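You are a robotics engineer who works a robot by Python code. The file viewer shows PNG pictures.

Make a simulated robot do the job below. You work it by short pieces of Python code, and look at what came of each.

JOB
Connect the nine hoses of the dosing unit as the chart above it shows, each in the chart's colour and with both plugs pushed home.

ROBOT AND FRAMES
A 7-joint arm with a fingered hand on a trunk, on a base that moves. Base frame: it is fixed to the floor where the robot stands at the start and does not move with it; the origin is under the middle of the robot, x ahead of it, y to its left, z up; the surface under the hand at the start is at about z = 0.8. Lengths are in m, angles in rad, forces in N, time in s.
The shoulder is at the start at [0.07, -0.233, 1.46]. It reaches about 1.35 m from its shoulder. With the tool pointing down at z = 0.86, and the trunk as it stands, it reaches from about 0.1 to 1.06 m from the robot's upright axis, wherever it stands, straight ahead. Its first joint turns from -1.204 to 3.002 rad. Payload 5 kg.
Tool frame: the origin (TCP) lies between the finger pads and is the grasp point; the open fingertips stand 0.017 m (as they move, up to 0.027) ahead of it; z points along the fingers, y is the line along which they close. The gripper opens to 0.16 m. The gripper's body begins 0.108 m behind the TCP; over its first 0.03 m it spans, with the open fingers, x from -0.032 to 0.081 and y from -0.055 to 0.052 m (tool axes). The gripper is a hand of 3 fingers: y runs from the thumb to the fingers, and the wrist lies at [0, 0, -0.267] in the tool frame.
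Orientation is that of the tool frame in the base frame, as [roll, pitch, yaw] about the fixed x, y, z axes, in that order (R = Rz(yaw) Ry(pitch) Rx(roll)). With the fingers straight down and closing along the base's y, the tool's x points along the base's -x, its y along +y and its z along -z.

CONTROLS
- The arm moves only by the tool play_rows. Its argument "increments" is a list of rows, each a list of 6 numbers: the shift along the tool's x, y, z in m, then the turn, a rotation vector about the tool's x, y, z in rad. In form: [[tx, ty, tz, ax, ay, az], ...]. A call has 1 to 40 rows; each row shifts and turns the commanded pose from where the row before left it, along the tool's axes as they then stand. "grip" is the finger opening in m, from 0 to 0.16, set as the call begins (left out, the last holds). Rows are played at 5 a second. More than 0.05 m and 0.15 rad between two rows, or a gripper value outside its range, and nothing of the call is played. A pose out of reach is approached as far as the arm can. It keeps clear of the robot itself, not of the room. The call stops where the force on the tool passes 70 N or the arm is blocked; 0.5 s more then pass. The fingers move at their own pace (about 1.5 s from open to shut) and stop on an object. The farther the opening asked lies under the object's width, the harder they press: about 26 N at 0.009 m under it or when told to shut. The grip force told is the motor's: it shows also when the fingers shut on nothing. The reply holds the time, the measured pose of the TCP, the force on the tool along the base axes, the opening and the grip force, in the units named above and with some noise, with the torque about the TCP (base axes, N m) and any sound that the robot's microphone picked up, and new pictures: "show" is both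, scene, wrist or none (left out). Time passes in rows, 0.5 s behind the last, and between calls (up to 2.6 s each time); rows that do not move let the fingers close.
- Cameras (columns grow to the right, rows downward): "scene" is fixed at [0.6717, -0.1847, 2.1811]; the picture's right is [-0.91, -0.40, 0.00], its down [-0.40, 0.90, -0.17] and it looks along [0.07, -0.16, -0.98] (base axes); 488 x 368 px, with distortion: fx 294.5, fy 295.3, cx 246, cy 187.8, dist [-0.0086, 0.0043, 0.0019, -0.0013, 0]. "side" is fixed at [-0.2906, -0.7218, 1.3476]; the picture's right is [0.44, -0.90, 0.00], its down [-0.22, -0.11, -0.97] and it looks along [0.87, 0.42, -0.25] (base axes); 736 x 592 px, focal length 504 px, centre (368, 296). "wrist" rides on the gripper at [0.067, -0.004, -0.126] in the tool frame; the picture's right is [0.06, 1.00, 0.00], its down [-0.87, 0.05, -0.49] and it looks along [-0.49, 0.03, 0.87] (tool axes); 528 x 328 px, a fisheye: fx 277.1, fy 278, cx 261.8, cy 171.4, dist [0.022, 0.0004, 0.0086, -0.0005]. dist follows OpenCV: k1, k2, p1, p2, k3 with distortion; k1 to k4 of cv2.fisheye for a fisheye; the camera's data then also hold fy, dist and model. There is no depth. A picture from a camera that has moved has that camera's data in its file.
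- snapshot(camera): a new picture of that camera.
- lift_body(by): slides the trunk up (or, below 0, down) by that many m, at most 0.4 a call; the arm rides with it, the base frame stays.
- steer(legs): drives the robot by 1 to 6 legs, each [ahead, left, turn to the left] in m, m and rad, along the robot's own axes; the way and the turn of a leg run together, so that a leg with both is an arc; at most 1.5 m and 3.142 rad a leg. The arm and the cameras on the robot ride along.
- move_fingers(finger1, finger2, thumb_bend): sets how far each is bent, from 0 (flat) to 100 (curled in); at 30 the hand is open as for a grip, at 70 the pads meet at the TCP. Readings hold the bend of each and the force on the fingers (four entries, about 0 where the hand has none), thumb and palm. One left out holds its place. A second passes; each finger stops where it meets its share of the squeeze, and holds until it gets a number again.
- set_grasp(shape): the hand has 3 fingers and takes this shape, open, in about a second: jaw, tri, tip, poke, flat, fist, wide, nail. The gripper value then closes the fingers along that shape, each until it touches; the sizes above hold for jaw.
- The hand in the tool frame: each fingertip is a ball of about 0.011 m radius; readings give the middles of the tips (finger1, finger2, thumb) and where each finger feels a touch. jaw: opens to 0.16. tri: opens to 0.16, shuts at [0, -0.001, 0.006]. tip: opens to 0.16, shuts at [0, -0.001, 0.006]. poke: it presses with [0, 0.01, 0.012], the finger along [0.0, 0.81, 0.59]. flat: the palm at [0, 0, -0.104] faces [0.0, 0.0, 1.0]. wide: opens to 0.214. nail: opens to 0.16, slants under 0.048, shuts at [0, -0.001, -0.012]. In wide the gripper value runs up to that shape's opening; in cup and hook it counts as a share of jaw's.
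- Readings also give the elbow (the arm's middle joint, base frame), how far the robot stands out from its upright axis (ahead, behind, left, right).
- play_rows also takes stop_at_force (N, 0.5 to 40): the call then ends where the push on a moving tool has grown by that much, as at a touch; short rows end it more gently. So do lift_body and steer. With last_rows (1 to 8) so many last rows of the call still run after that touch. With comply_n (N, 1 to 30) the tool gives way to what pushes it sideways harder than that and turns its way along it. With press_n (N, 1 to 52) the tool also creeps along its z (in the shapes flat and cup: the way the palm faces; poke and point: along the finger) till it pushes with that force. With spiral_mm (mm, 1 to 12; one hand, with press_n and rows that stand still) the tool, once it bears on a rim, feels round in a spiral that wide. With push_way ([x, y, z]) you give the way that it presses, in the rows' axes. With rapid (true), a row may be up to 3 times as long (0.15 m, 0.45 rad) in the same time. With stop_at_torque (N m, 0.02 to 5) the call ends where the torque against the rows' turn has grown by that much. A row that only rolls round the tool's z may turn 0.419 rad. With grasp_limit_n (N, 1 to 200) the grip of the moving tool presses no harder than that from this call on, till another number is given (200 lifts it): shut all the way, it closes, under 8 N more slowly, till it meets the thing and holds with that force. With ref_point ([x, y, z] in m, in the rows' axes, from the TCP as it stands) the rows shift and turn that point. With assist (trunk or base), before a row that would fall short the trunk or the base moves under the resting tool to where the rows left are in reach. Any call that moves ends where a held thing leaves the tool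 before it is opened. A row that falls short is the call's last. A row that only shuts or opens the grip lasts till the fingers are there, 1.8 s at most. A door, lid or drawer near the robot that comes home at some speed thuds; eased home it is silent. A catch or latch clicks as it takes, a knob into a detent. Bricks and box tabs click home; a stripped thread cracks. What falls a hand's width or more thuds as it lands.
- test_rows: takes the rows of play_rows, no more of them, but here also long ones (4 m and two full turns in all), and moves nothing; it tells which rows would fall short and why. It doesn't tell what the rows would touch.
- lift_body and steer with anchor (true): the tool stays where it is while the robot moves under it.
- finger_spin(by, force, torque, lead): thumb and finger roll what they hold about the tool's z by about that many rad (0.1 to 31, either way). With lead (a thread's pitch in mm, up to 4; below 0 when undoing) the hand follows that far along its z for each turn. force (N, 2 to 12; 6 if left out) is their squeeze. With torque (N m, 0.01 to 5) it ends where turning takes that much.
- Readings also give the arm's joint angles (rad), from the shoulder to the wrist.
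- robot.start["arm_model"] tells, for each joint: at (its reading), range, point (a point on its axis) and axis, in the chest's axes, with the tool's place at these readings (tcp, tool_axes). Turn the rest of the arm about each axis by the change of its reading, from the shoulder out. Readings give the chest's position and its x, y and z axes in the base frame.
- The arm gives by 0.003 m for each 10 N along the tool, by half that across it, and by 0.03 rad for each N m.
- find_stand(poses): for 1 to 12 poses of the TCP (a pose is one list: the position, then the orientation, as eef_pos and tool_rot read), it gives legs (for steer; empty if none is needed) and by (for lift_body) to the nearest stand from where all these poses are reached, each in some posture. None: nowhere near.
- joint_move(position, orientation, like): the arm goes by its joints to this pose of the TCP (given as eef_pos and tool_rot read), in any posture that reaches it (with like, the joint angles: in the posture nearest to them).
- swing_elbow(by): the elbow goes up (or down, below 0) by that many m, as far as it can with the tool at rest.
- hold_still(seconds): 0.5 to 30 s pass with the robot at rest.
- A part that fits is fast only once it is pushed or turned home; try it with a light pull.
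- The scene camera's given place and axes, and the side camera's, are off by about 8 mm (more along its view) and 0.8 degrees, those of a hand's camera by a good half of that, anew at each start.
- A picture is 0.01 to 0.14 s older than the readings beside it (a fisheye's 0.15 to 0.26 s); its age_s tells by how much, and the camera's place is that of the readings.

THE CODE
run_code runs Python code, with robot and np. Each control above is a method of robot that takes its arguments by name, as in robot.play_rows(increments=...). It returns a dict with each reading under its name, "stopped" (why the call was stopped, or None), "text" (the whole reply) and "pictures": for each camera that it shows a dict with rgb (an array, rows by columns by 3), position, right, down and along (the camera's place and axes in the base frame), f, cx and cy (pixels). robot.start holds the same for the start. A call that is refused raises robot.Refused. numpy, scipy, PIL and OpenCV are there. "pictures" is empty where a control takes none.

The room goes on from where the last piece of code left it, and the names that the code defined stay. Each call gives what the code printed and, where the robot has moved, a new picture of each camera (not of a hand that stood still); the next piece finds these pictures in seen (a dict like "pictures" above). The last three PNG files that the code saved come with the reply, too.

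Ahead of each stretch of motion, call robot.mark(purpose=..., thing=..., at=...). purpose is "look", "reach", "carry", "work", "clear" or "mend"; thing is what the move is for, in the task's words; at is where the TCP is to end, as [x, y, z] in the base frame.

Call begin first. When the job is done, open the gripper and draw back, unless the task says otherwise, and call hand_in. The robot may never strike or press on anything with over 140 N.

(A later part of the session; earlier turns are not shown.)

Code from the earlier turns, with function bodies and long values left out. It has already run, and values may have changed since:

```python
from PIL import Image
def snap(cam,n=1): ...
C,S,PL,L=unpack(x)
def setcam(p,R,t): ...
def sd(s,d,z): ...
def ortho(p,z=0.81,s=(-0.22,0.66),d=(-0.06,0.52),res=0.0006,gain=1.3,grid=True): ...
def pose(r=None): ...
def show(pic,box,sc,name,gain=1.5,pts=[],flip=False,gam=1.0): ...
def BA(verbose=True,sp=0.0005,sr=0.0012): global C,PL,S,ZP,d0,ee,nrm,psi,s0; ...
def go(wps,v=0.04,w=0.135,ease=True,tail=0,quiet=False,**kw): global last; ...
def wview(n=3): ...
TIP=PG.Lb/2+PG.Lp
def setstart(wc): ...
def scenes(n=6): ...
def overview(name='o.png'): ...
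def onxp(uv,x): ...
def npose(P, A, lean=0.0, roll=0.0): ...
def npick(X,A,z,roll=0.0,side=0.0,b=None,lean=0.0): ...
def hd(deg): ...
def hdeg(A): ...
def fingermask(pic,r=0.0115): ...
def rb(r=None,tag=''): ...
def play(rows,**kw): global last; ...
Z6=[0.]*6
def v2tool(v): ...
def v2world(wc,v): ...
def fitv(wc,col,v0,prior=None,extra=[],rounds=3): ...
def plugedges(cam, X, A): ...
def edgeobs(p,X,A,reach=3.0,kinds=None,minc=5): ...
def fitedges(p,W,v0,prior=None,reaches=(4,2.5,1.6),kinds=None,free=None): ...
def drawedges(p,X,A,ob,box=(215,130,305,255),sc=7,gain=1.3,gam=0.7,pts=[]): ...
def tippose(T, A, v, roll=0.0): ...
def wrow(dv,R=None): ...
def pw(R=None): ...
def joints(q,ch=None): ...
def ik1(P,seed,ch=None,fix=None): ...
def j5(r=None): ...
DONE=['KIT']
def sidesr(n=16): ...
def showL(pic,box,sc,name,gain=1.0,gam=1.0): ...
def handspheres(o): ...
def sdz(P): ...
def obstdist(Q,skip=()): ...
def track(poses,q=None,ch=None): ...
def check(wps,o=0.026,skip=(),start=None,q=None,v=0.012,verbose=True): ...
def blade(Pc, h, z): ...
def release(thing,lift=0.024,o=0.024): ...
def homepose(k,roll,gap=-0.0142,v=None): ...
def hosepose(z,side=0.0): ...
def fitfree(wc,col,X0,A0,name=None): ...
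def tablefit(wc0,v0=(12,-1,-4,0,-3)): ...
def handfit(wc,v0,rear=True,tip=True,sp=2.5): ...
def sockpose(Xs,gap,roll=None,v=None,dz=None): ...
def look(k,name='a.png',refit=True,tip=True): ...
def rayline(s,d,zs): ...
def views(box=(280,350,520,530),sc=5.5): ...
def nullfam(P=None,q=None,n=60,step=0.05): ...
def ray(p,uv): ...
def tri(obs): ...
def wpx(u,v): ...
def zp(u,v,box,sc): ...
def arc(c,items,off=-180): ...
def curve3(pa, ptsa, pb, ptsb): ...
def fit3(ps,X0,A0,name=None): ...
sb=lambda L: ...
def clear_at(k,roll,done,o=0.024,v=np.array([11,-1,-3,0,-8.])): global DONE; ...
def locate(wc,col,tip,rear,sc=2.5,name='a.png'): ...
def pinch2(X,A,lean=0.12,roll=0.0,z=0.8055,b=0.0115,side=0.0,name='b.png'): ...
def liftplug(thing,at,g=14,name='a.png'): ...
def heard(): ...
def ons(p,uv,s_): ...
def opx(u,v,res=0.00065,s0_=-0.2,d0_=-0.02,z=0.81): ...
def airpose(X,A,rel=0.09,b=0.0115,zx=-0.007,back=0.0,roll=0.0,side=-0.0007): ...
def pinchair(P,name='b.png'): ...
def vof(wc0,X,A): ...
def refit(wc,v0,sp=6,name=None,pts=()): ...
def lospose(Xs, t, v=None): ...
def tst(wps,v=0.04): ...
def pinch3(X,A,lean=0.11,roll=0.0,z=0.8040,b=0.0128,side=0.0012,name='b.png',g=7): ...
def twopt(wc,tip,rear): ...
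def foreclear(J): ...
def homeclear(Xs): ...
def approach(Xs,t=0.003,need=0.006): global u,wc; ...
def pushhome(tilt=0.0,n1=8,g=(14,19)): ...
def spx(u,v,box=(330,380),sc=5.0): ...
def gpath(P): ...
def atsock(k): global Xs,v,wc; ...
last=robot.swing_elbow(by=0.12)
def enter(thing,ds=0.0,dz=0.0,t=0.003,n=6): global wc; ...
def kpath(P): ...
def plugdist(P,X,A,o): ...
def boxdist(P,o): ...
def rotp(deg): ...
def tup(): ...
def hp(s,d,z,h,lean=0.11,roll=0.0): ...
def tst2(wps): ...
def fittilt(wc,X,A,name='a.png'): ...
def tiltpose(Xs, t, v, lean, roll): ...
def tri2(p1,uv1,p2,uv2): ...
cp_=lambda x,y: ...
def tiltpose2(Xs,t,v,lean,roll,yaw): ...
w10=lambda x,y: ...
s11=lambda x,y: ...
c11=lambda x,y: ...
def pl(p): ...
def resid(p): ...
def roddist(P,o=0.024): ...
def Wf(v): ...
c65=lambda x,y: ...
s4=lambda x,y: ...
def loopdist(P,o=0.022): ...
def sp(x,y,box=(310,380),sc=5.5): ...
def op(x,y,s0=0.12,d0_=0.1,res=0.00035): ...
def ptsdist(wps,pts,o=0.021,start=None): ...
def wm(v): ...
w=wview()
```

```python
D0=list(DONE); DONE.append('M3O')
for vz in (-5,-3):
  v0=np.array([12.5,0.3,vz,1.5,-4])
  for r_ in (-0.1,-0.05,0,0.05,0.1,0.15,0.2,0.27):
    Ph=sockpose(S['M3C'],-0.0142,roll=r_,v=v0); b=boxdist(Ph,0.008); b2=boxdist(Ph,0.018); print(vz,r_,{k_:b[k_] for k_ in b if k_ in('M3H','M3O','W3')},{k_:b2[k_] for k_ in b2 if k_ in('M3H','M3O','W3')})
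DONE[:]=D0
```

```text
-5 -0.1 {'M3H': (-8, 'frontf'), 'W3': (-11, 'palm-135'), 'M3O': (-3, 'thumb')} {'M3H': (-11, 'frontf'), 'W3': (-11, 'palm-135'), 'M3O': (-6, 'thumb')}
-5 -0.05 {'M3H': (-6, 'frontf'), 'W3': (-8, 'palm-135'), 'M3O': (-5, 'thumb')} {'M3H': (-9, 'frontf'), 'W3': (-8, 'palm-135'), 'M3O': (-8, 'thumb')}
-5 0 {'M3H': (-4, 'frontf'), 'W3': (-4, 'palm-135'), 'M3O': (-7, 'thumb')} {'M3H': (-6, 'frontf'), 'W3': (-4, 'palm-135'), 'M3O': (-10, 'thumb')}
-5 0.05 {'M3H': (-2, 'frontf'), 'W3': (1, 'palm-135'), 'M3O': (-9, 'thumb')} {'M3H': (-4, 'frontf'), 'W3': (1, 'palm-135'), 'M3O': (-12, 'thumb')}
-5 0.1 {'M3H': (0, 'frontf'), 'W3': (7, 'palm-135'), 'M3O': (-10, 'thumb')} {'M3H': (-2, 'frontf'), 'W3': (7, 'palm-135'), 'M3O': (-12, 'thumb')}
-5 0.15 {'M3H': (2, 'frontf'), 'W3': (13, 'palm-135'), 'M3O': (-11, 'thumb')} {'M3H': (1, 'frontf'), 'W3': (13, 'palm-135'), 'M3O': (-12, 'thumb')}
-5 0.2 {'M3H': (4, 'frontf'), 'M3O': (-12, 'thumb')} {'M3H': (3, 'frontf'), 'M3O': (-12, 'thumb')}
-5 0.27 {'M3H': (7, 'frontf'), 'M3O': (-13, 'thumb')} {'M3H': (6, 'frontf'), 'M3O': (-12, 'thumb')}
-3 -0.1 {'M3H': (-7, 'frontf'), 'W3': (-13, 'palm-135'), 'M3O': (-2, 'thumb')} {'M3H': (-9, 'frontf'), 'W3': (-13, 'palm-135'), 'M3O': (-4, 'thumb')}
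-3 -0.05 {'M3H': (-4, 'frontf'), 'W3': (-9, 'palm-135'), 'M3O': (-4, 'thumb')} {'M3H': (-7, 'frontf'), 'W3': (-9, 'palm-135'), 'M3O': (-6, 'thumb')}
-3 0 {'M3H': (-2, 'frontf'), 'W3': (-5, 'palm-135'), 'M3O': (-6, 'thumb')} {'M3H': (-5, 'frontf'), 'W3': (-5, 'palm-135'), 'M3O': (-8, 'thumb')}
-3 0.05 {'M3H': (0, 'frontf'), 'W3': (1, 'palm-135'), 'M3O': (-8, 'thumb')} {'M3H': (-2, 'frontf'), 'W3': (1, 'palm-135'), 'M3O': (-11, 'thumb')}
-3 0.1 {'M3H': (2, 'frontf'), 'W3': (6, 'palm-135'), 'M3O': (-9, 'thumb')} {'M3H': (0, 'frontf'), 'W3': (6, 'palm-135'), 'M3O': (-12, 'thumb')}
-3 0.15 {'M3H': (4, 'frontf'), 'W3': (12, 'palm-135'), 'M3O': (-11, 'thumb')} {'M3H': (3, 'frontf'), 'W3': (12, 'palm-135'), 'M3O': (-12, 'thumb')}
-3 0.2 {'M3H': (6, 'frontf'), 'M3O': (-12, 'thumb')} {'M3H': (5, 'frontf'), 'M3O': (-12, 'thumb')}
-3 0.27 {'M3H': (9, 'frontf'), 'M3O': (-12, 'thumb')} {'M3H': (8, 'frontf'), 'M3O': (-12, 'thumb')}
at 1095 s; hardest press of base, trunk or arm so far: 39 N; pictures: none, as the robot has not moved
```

```python
L3=[sd(*p) for p in ((0.293,0.209,1.08),(0.278,0.186,1.095),(0.32,0.195,1.06),(0.328,0.162,1.05),(0.327,0.094,1.03),(0.301,0.136,1.13),(0.317,0.093,1.155),(0.32,0.055,1.17))]
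TBs=[sd(*p) for p in ((0.21,0.2,0.87),(0.25,0.21,0.86),(0.19,0.16,0.9),(0.32,0.175,0.87),(0.37,0.14,0.87),(0.45,0.125,0.86))]
scv=setcam(snap('scene',10),*C['scene']); Image.fromarray(ortho(scv,z=0.8085,s=(0.12,0.62),d=(0.1,0.46),res=0.0004)).save('a.png')
XK=sd(0.2017,0.2955,ZP); AK=hd(108)
Ph=npick(XK,AK,0.83,roll=0.0,side=0.0008,b=0.0126,lean=0.08)
wps=[hp(0.325,0.08,1.205,0,0.06,0.14),hp(0.315,0.19,1.19,15,0.06,0.12),hp(0.27,0.30,1.10,55,0.06,0.08),hp(0.23,0.32,0.95,97,0.08,0.02),hp(0.216,0.298,0.86,108,0.08,0),Ph]
print(tst2(wps)); check(wps,0.021); print(ptsdist(wps,L3+TBs))
for h_ in (-125,-130,-136,-140):
    w2=[hp(0.40,0.2,1.2,-20,0.06,0.1),hp(0.45,0.3,1.0,-80,0.06,0),hp(0.462,0.323,0.804,h_,0.06,0)]; print(h_,tst2(w2)[:200].split('\n')[0]); check(w2,0.021)
```

```text
13
every row is in reach
fingertips at the last pose, as now bent (base frame): [[0.494, -0.309, 0.84], [0.494, -0.279, 0.841], [0.539, -0.297, 0.842]]
51 steps; {'water': (10, 'frontf', 0)} q end [ 1.4   1.12 -2.19  1.81 -0.78 -0.18 -0.9 ] min margin j5 0.06 j5 [0.251 0.27  1.187]
[29, 43, 63, 95, 157, 73, 54, 33, 19, 44, 53, 107, 153, 216]
13
-125 would fall short: row 4, 5 (row 4: joint 5 at its end (1 is at the shoulder); short by 0.006 m and 0.017 rad; another posture of the arm reaches the last pose; with assist the robot looks for a place 
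53 steps; {'water': (8, 'frontf', 0), 'W3': (22, 'frontf', 0), 'table': (4, 'thumb', 52)} q end [ 1.39  1.36 -2.28  1.69 -0.75 -0.15  2.84] min margin j5 -0.02 j5 [0.455 0.302 1.164]
13
-130 would fall short: row 4, 5 (row 4: joint 5 at its end (1 is at the shoulder); short by 0.008 m and 0.035 rad; another posture of the arm reaches the last pose; with assist the robot looks for a place 
53 steps; {'water': (8, 'frontf', 0), 'W3': (22, 'frontf', 0), 'table': (4, 'thumb', 52)} q end [ 1.39  1.36 -2.28  1.68 -0.75 -0.14  2.93] min margin j5 -0.02 j5 [0.456 0.301 1.164]
14
-136 would fall short: row 4, 5 (row 4: joint 5 at its end (1 is at the shoulder); short by 0.006 m and 0.017 rad; another posture of the arm reaches the last pose; with assist the robot looks for a place 
53 steps; {'water': (8, 'frontf', 0), 'W3': (22, 'frontf', 0), 'table': (4, 'thumb', 52)} q end [ 1.39  1.36 -2.28  1.68 -0.75 -0.13  3.03] min margin j7 -0.03 j5 [0.457 0.3   1.164]
14
-140 would fall short: row 4, 5 (row 4: joint 5 at its end (1 is at the shoulder); short by 0.007 m and 0.035 rad; another posture of the arm reaches the last pose; with assist the robot looks for a place 
53 steps; {'water': (8, 'frontf', 0), 'W3': (22, 'frontf', 0), 'table': (4, 'thumb', 52)} q end [ 1.38  1.36 -2.27  1.68 -0.75 -0.13  3.1 ] min margin j7 -0.10 j5 [0.458 0.299 1.164]
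at 1095 s; hardest press of base, trunk or arm so far: 39 N; pictures: scene, wrist, side, a.png
```

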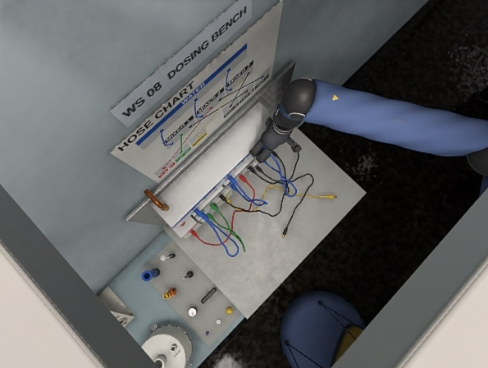

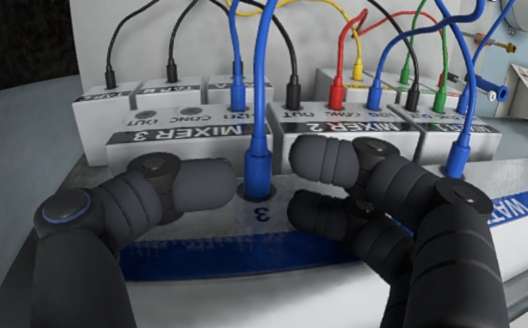

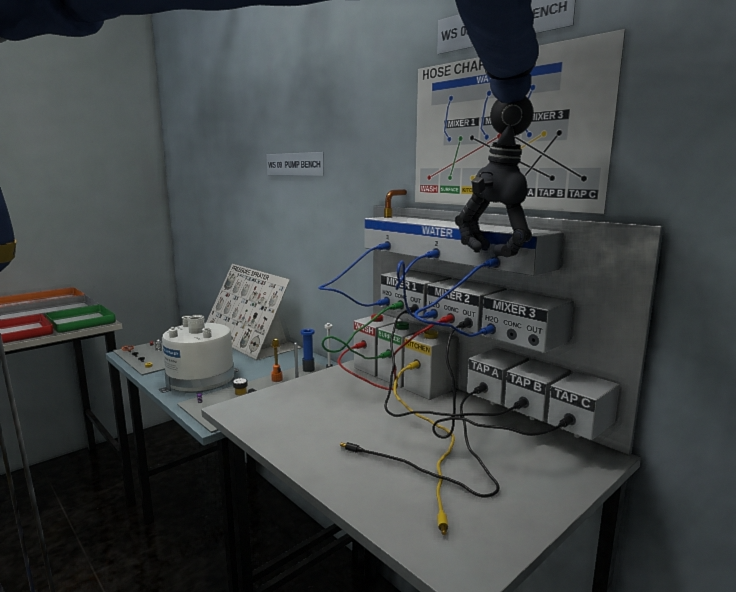

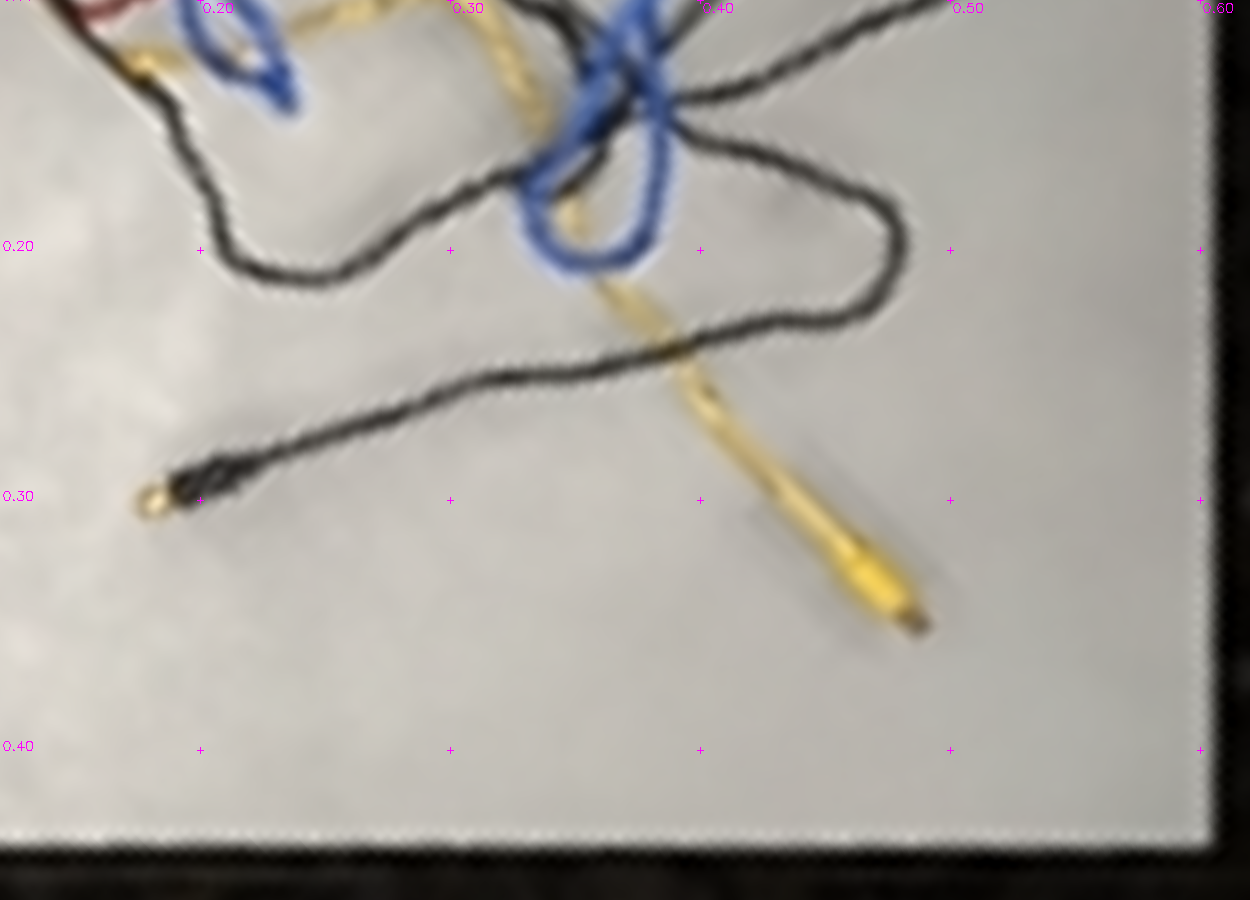

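```python
robot.mark(purpose='reach',thing='black hose plug (to lift its hose off the yellow one)',at=[float(v) for v in Ph[0]])
go(wps,v=0.035,w=0.13,tail=3,grip=0.021)
wc=wview(); show(wc,(0,0,528,328),2.5,'a.png',1.2,gam=0.8)
```

```text
t 1099.9 tcp [0.2156 0.2938 0.8305] F(s,in,z) [-0.2  0.1 -0.2] ff [0.1, 0.0, 0.0] open 0.0221 tips [[15.3, 21.2, -12.2], [-15.2, 21.0, -12.0], [-0.5, -23.2, -12.7]]
  > hardest press of base, trunk or arm so far: 39 N
  > stops so far: 1
at 1100 s; hardest press of base, trunk or arm so far: 39 N; pictures: scene, wrist, side, a.png
```

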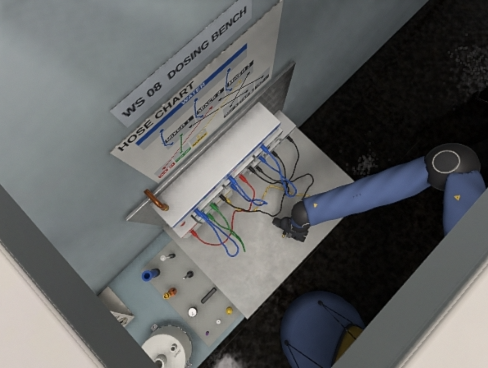

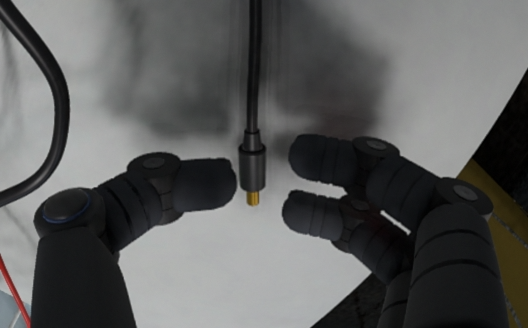

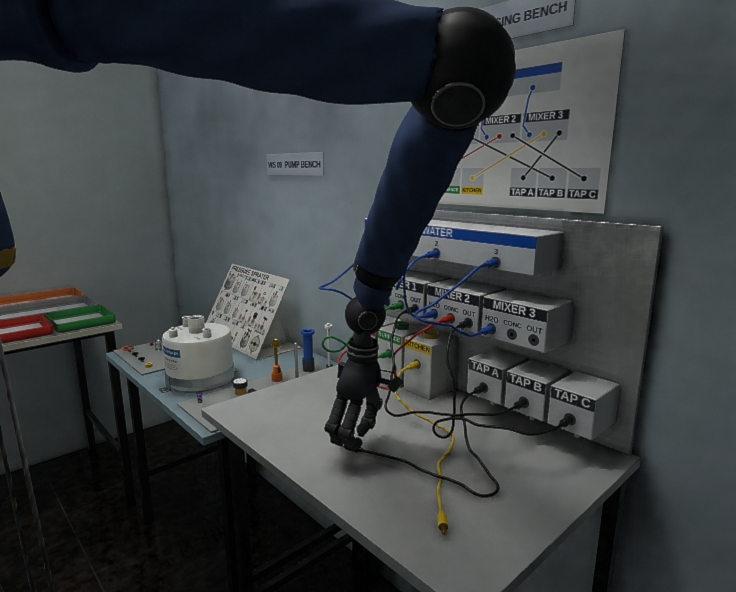

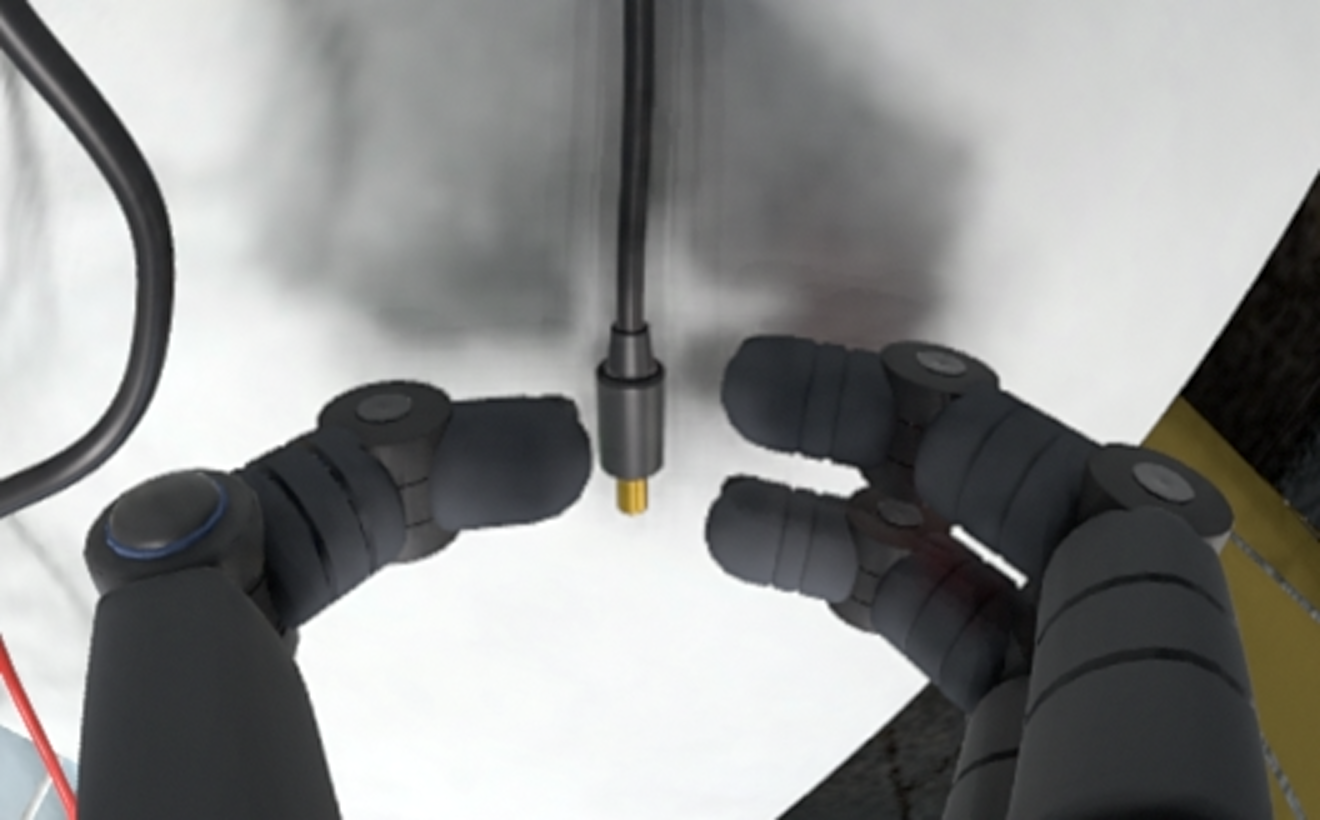

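```python
X,A=locate(wc,'K',(632,515),(630,325))
X2,A2=twopt(wc,(632,513),(630,325))
if np.linalg.norm(X-X2)<0.003 and abs(hdeg(A)-hdeg(A2))<4:
    setstart(wc); wc0=pinch3(X,A,lean=0.07,roll=0.0,z=0.8038,b=0.0126,side=0.0008)
```

```text
fit [0.2012 0.2943 0.8085] 111.1 pitch 1.6 vs area fit [-0.  -0.3  0. ] 0.1 res 0.26 66 in tool [-10.1  -3.5  23.2]
len 52.9 [0.2004 0.2946 0.8085] 110.6
 t 1101.7 tcp [0.2137 0.2907 0.8018] F(s,in,z) [-0.7 -0.1  1.3] ff [0.0, 0.1, 0.0] open 0.0221 tips [[15.3, 21.2, -12.2], [-15.2, 21.0, -12.0], [-0.5, -23.2, -12.7]]
  > hardest press of base, trunk or arm so far: 39 N
  > stops so far: 1
 t 1103.3 tcp [0.2137 0.2905 0.8019] F(s,in,z) [ 0.  -0.   0.4] ff [1.4, 2.6, 5.5] open 0.0052 tips [[16.0, 8.1, -10.9], [-15.0, 15.0, -10.6], [0.8, -18.1, -13.0]]
  > touch: [[0.0116, -0.0006, -0.0076], [-0.0166, 0.0072, -0.0077], [-0.0022, -0.0083, -0.009]]
  > hardest press of base, trunk or arm so far: 39 N
  > stops so far: 1
on bench v [12.  -0.8 -5.9  9.  -2.5] world pitch 1.6 res 0.21 46
at 1103 s; hardest press of base, trunk or arm so far: 39 N; pictures: scene, wrist, side, a.png, b.png
```

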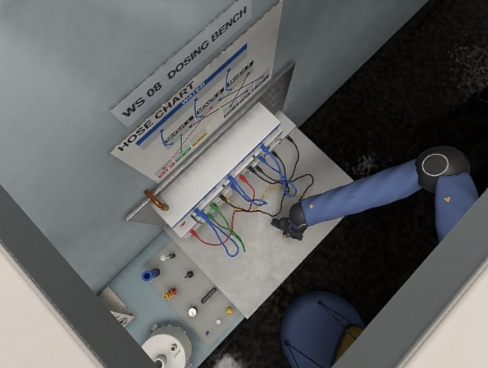

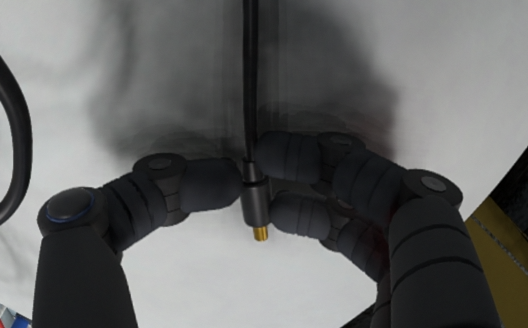

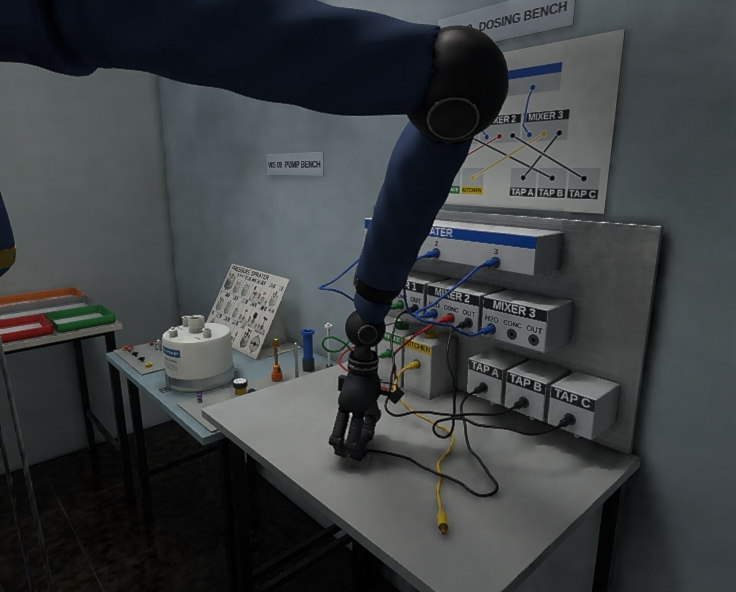

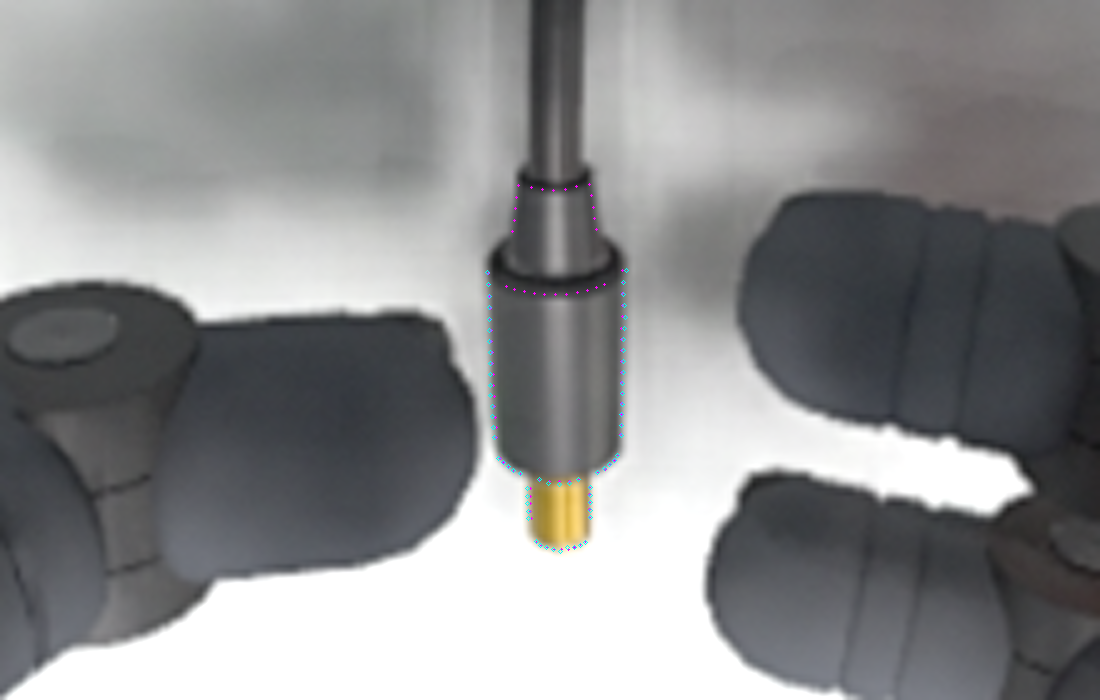

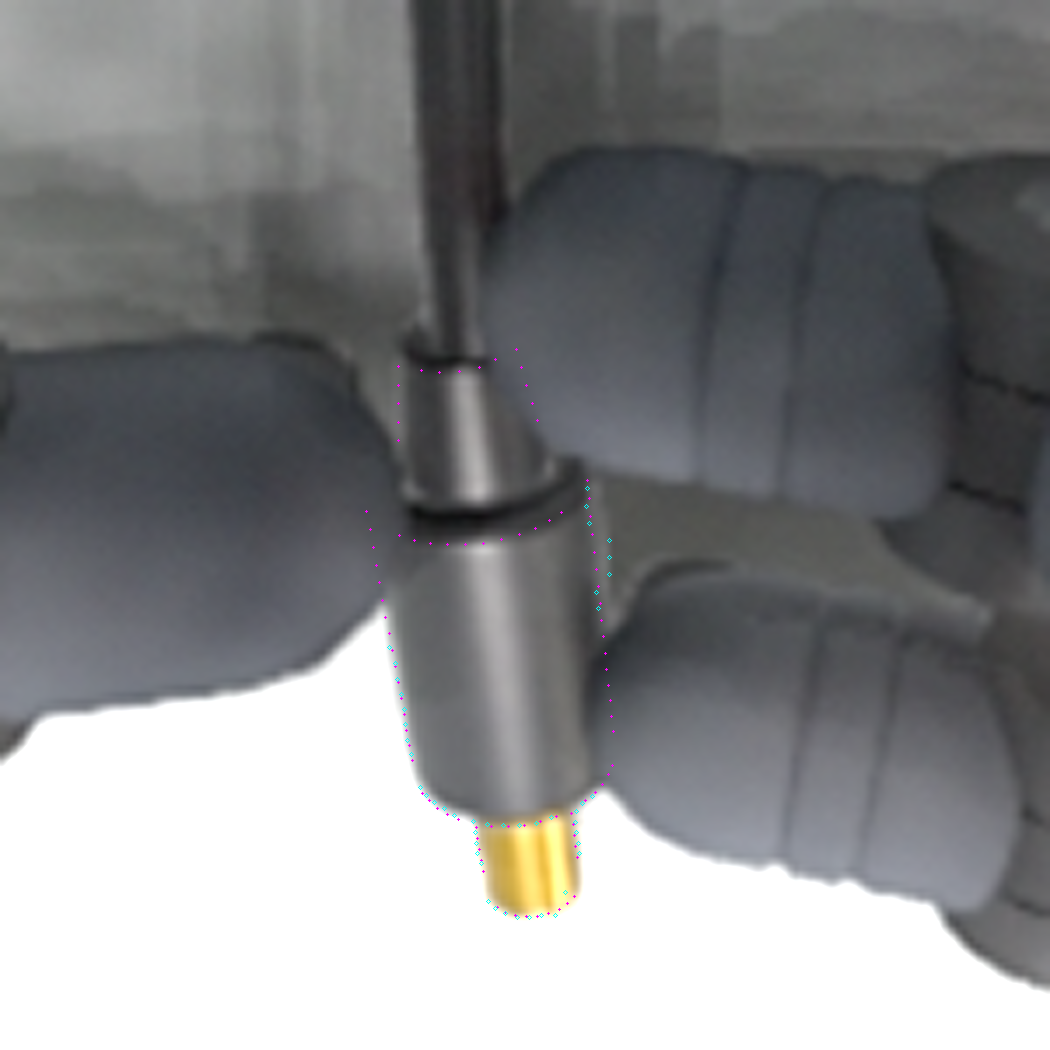

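```python
wps=[hp(0.216,0.296,0.83,111,0.08,0),hp(0.25,0.355,0.895,118,0.13,0),hp(0.36,0.425,0.92,132,0.15,0),hp(0.49,0.44,0.91,138,0.15,0),hp(0.52,0.42,0.865,120,0.12,0),hp(0.49,0.405,0.825,96,0.08,0)]
print(tst2(wps)); check(wps,0.01); print(ptsdist(wps,L3[:3]+TBs[:2],0.01)); print([l for l in last['text'].split('\n') if 'stands out' in l or 'ahead' in l])
```

```text
11
every row is in reach
fingertips at the last pose, as now bent (base frame): [[0.3, -0.525, 0.836], [0.301, -0.494, 0.839], [0.329, -0.517, 0.839]]
43 steps; {'table': (13, 'rearf', 0)} q end [ 1.42  1.58 -2.3   1.81 -0.67 -0.11 -1.16] min margin j3 0.26 j5 [0.528 0.397 1.183]
[52, 64, 82, 20, 43]
['stands out: [0.655, 0.28, 0.28, 0.824]']
at 1103 s; hardest press of base, trunk or arm so far: 39 N; pictures: scene, wrist, side
```

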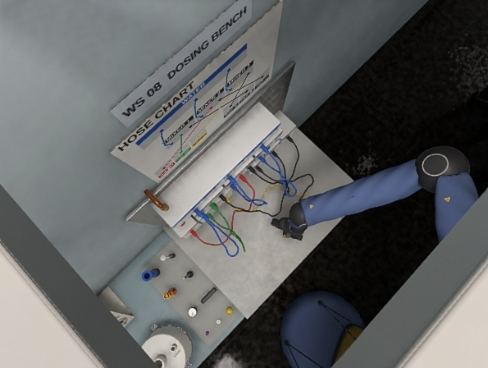

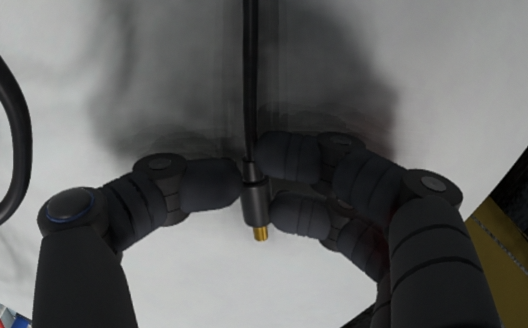

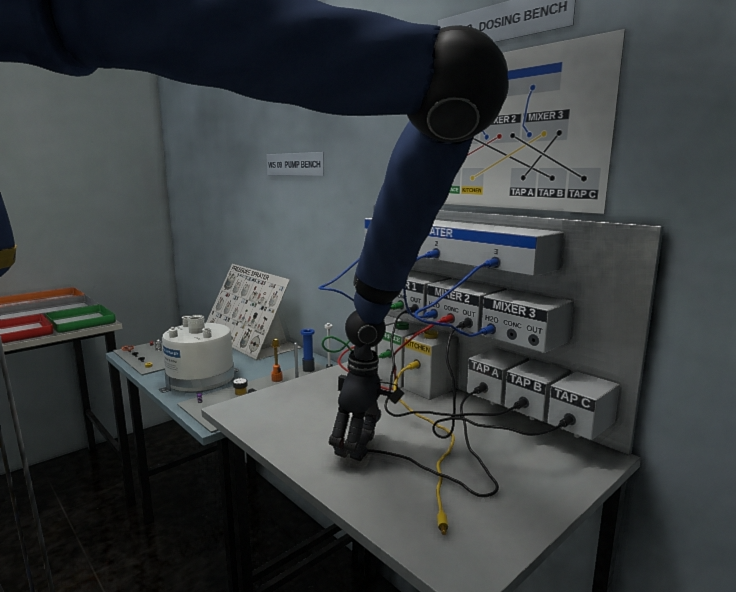

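```python
robot.mark(purpose='carry',thing='black hose, laid clear of the yellow one',at=[float(v) for v in sd(0.48,0.405,0.804)])
go(wps,v=0.022,w=0.1,tail=2,grip=0.0,grasp_limit_n=12)
wc=views(box=(330,330,640,590),sc=3.8)
```

```text
t 1109.6 tcp [0.4896 0.4043 0.8254] F(s,in,z) [-0.1  0.3 -0.2] ff [3.2, 6.3, 11.5] open 0.0036 tips [[15.0, 7.1, -10.8], [-15.0, 14.4, -11.0], [0.5, -17.6, -13.3]]
  > touch: [[0.0104, 0.0013, -0.0082], [-0.0182, 0.0066, -0.0062], [-0.0023, -0.0084, -0.0078]]
  > hardest press of base, trunk or arm so far: 39 N
  > stops so far: 1
at 1110 s; hardest press of base, trunk or arm so far: 39 N; pictures: scene, wrist, side, a.png, b.png, c.png
```

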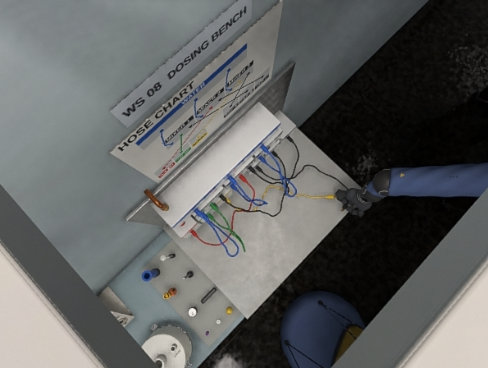

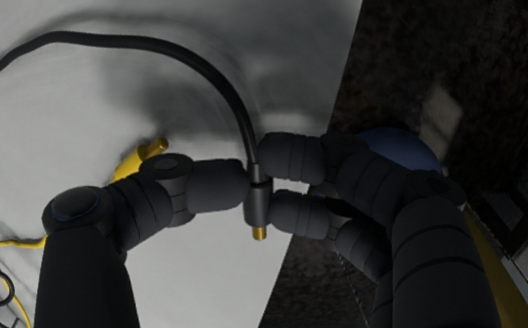

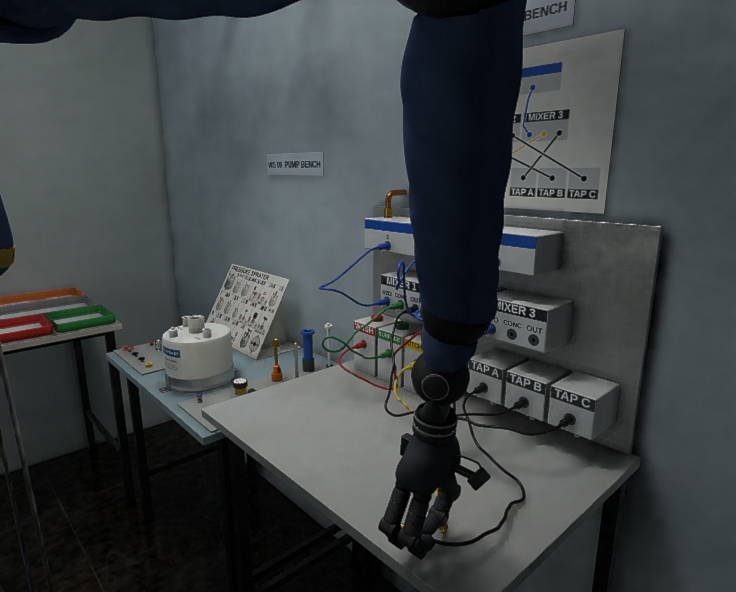

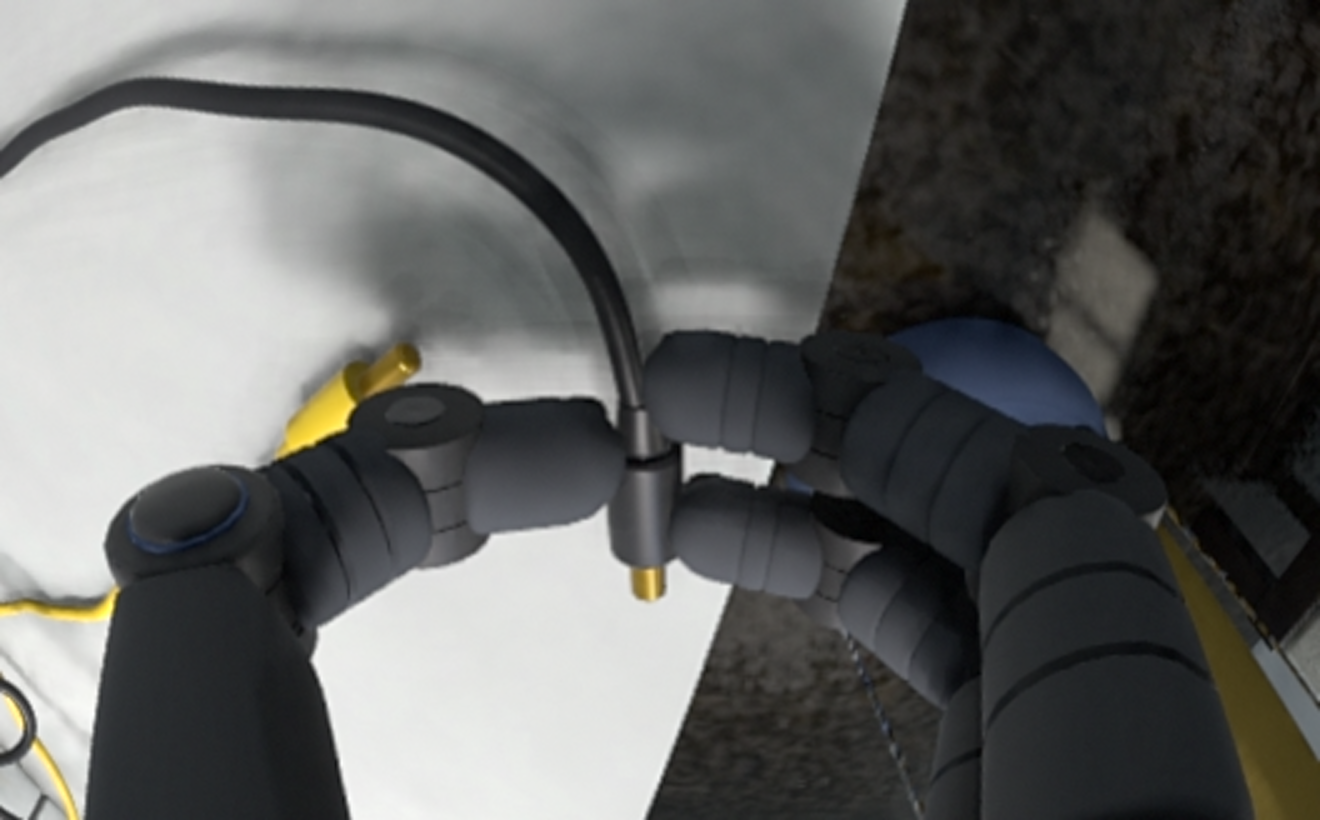

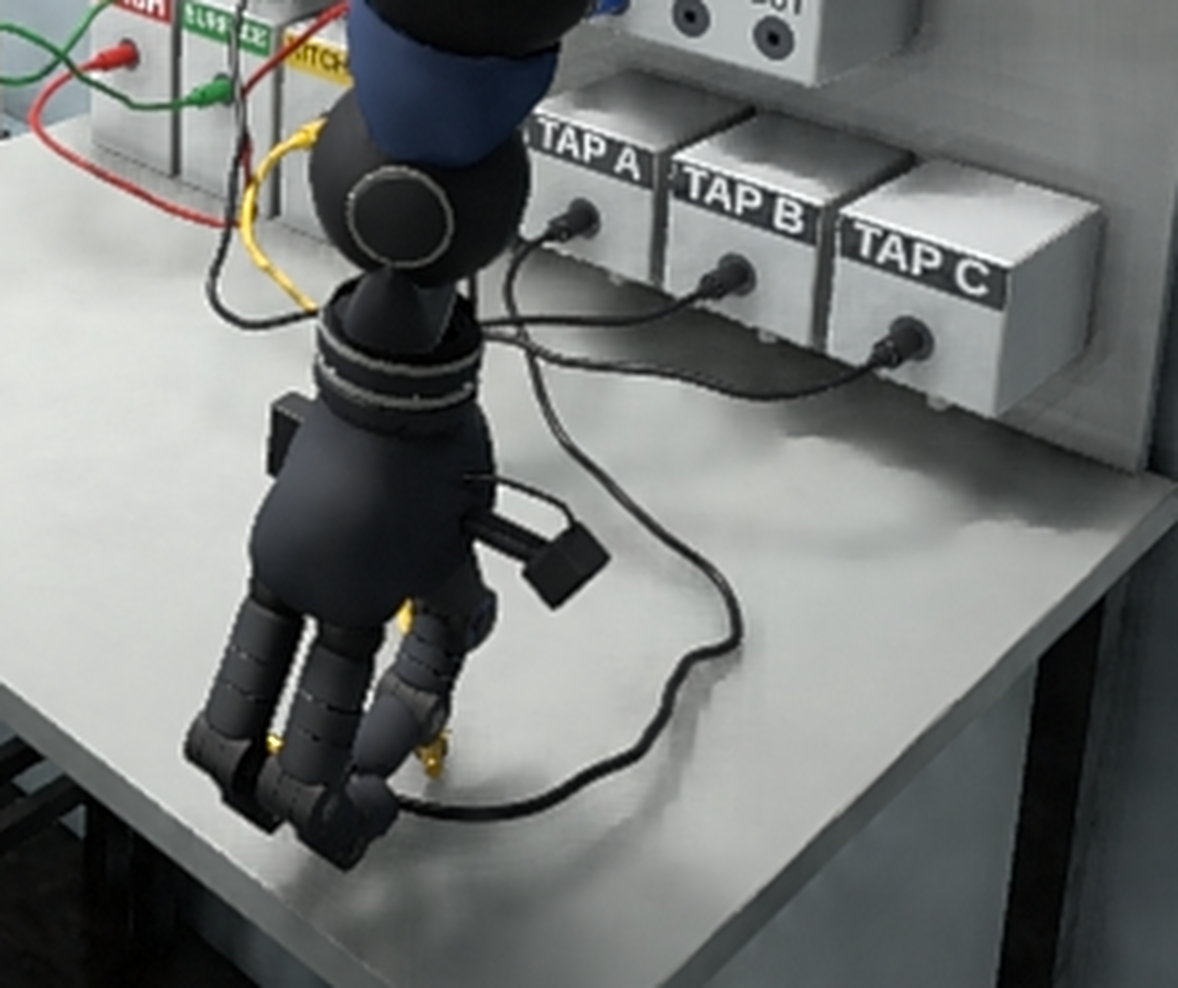

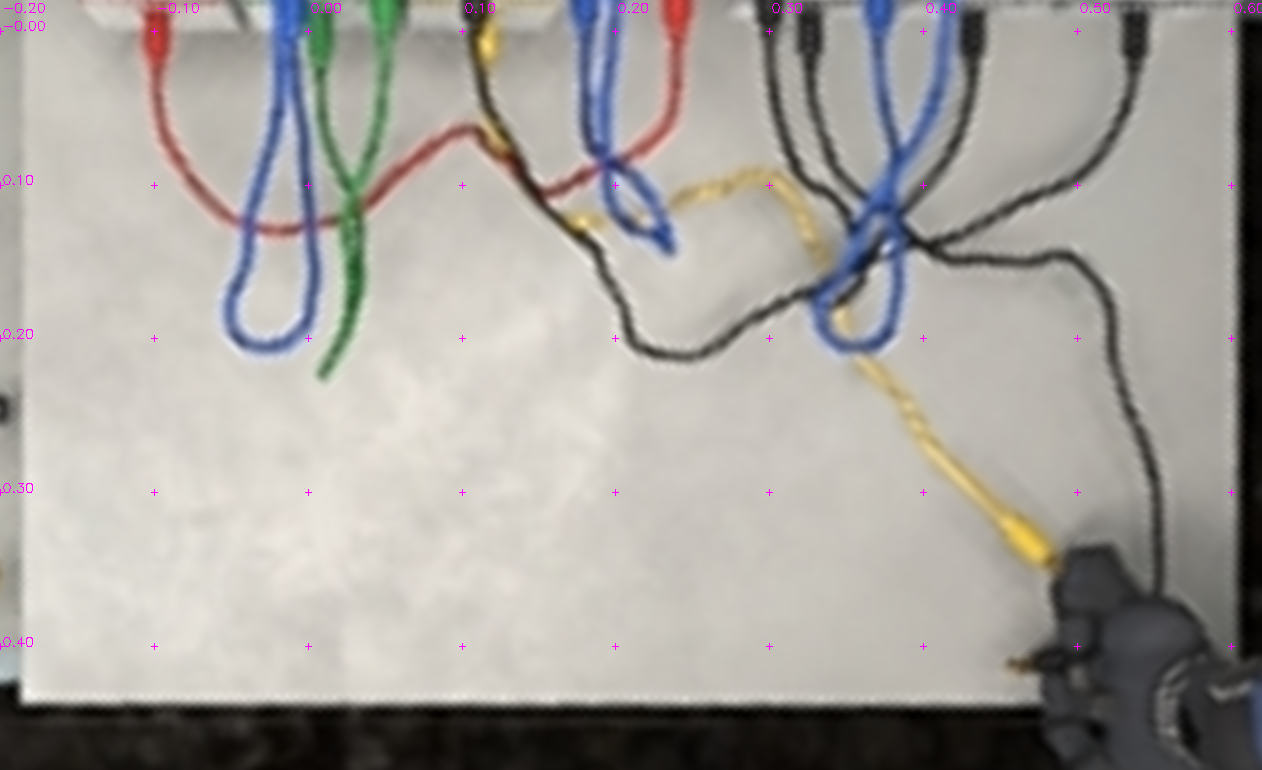

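```python
wps=[hp(0.525,0.397,0.822,116,0.08,0),hp(0.551,0.379,0.812,136,0.075,0),hp(0.553,0.379,0.8035,138,0.07,0)]
Yt=sd(0.49,0.352,ZP); AY=hd(-136); XY=Yt-AY*TIP
print(tst2(wps)[:30],[plugdist(P,XY,AY,0.01) for P in wps],plugdist(wps[-1],XY,AY,0.021))
go(wps,v=0.014,w=0.09,tail=1,grip=0.0,grasp_limit_n=12)
wc=views(box=(330,330,640,590),sc=3.8)
```

```text
4
every row is in reach
fingerti [(np.float64(18.7), 'thumb'), (np.float64(21.0), 'thumb'), (np.float64(18.2), 'thumb')] (np.float64(14.8), 'thumb')
 t 1112.1 tcp [0.5535 0.3795 0.8045] F(s,in,z) [ 0.5  0.3 -0.4] ff [3.2, 6.1, 11.2] open 0.0036 tips [[15.0, 7.1, -10.8], [-15.0, 14.4, -11.0], [0.5, -17.6, -13.3]]
  > touch: [[0.0096, 0.001, -0.0087], [-0.0174, 0.0063, -0.0068], [-0.0025, -0.0088, -0.0078]]
  > hardest press of base, trunk or arm so far: 39 N
  > stops so far: 1
at 1113 s; hardest press of base, trunk or arm so far: 39 N; pictures: scene, wrist, side, a.png, b.png, c.png
```

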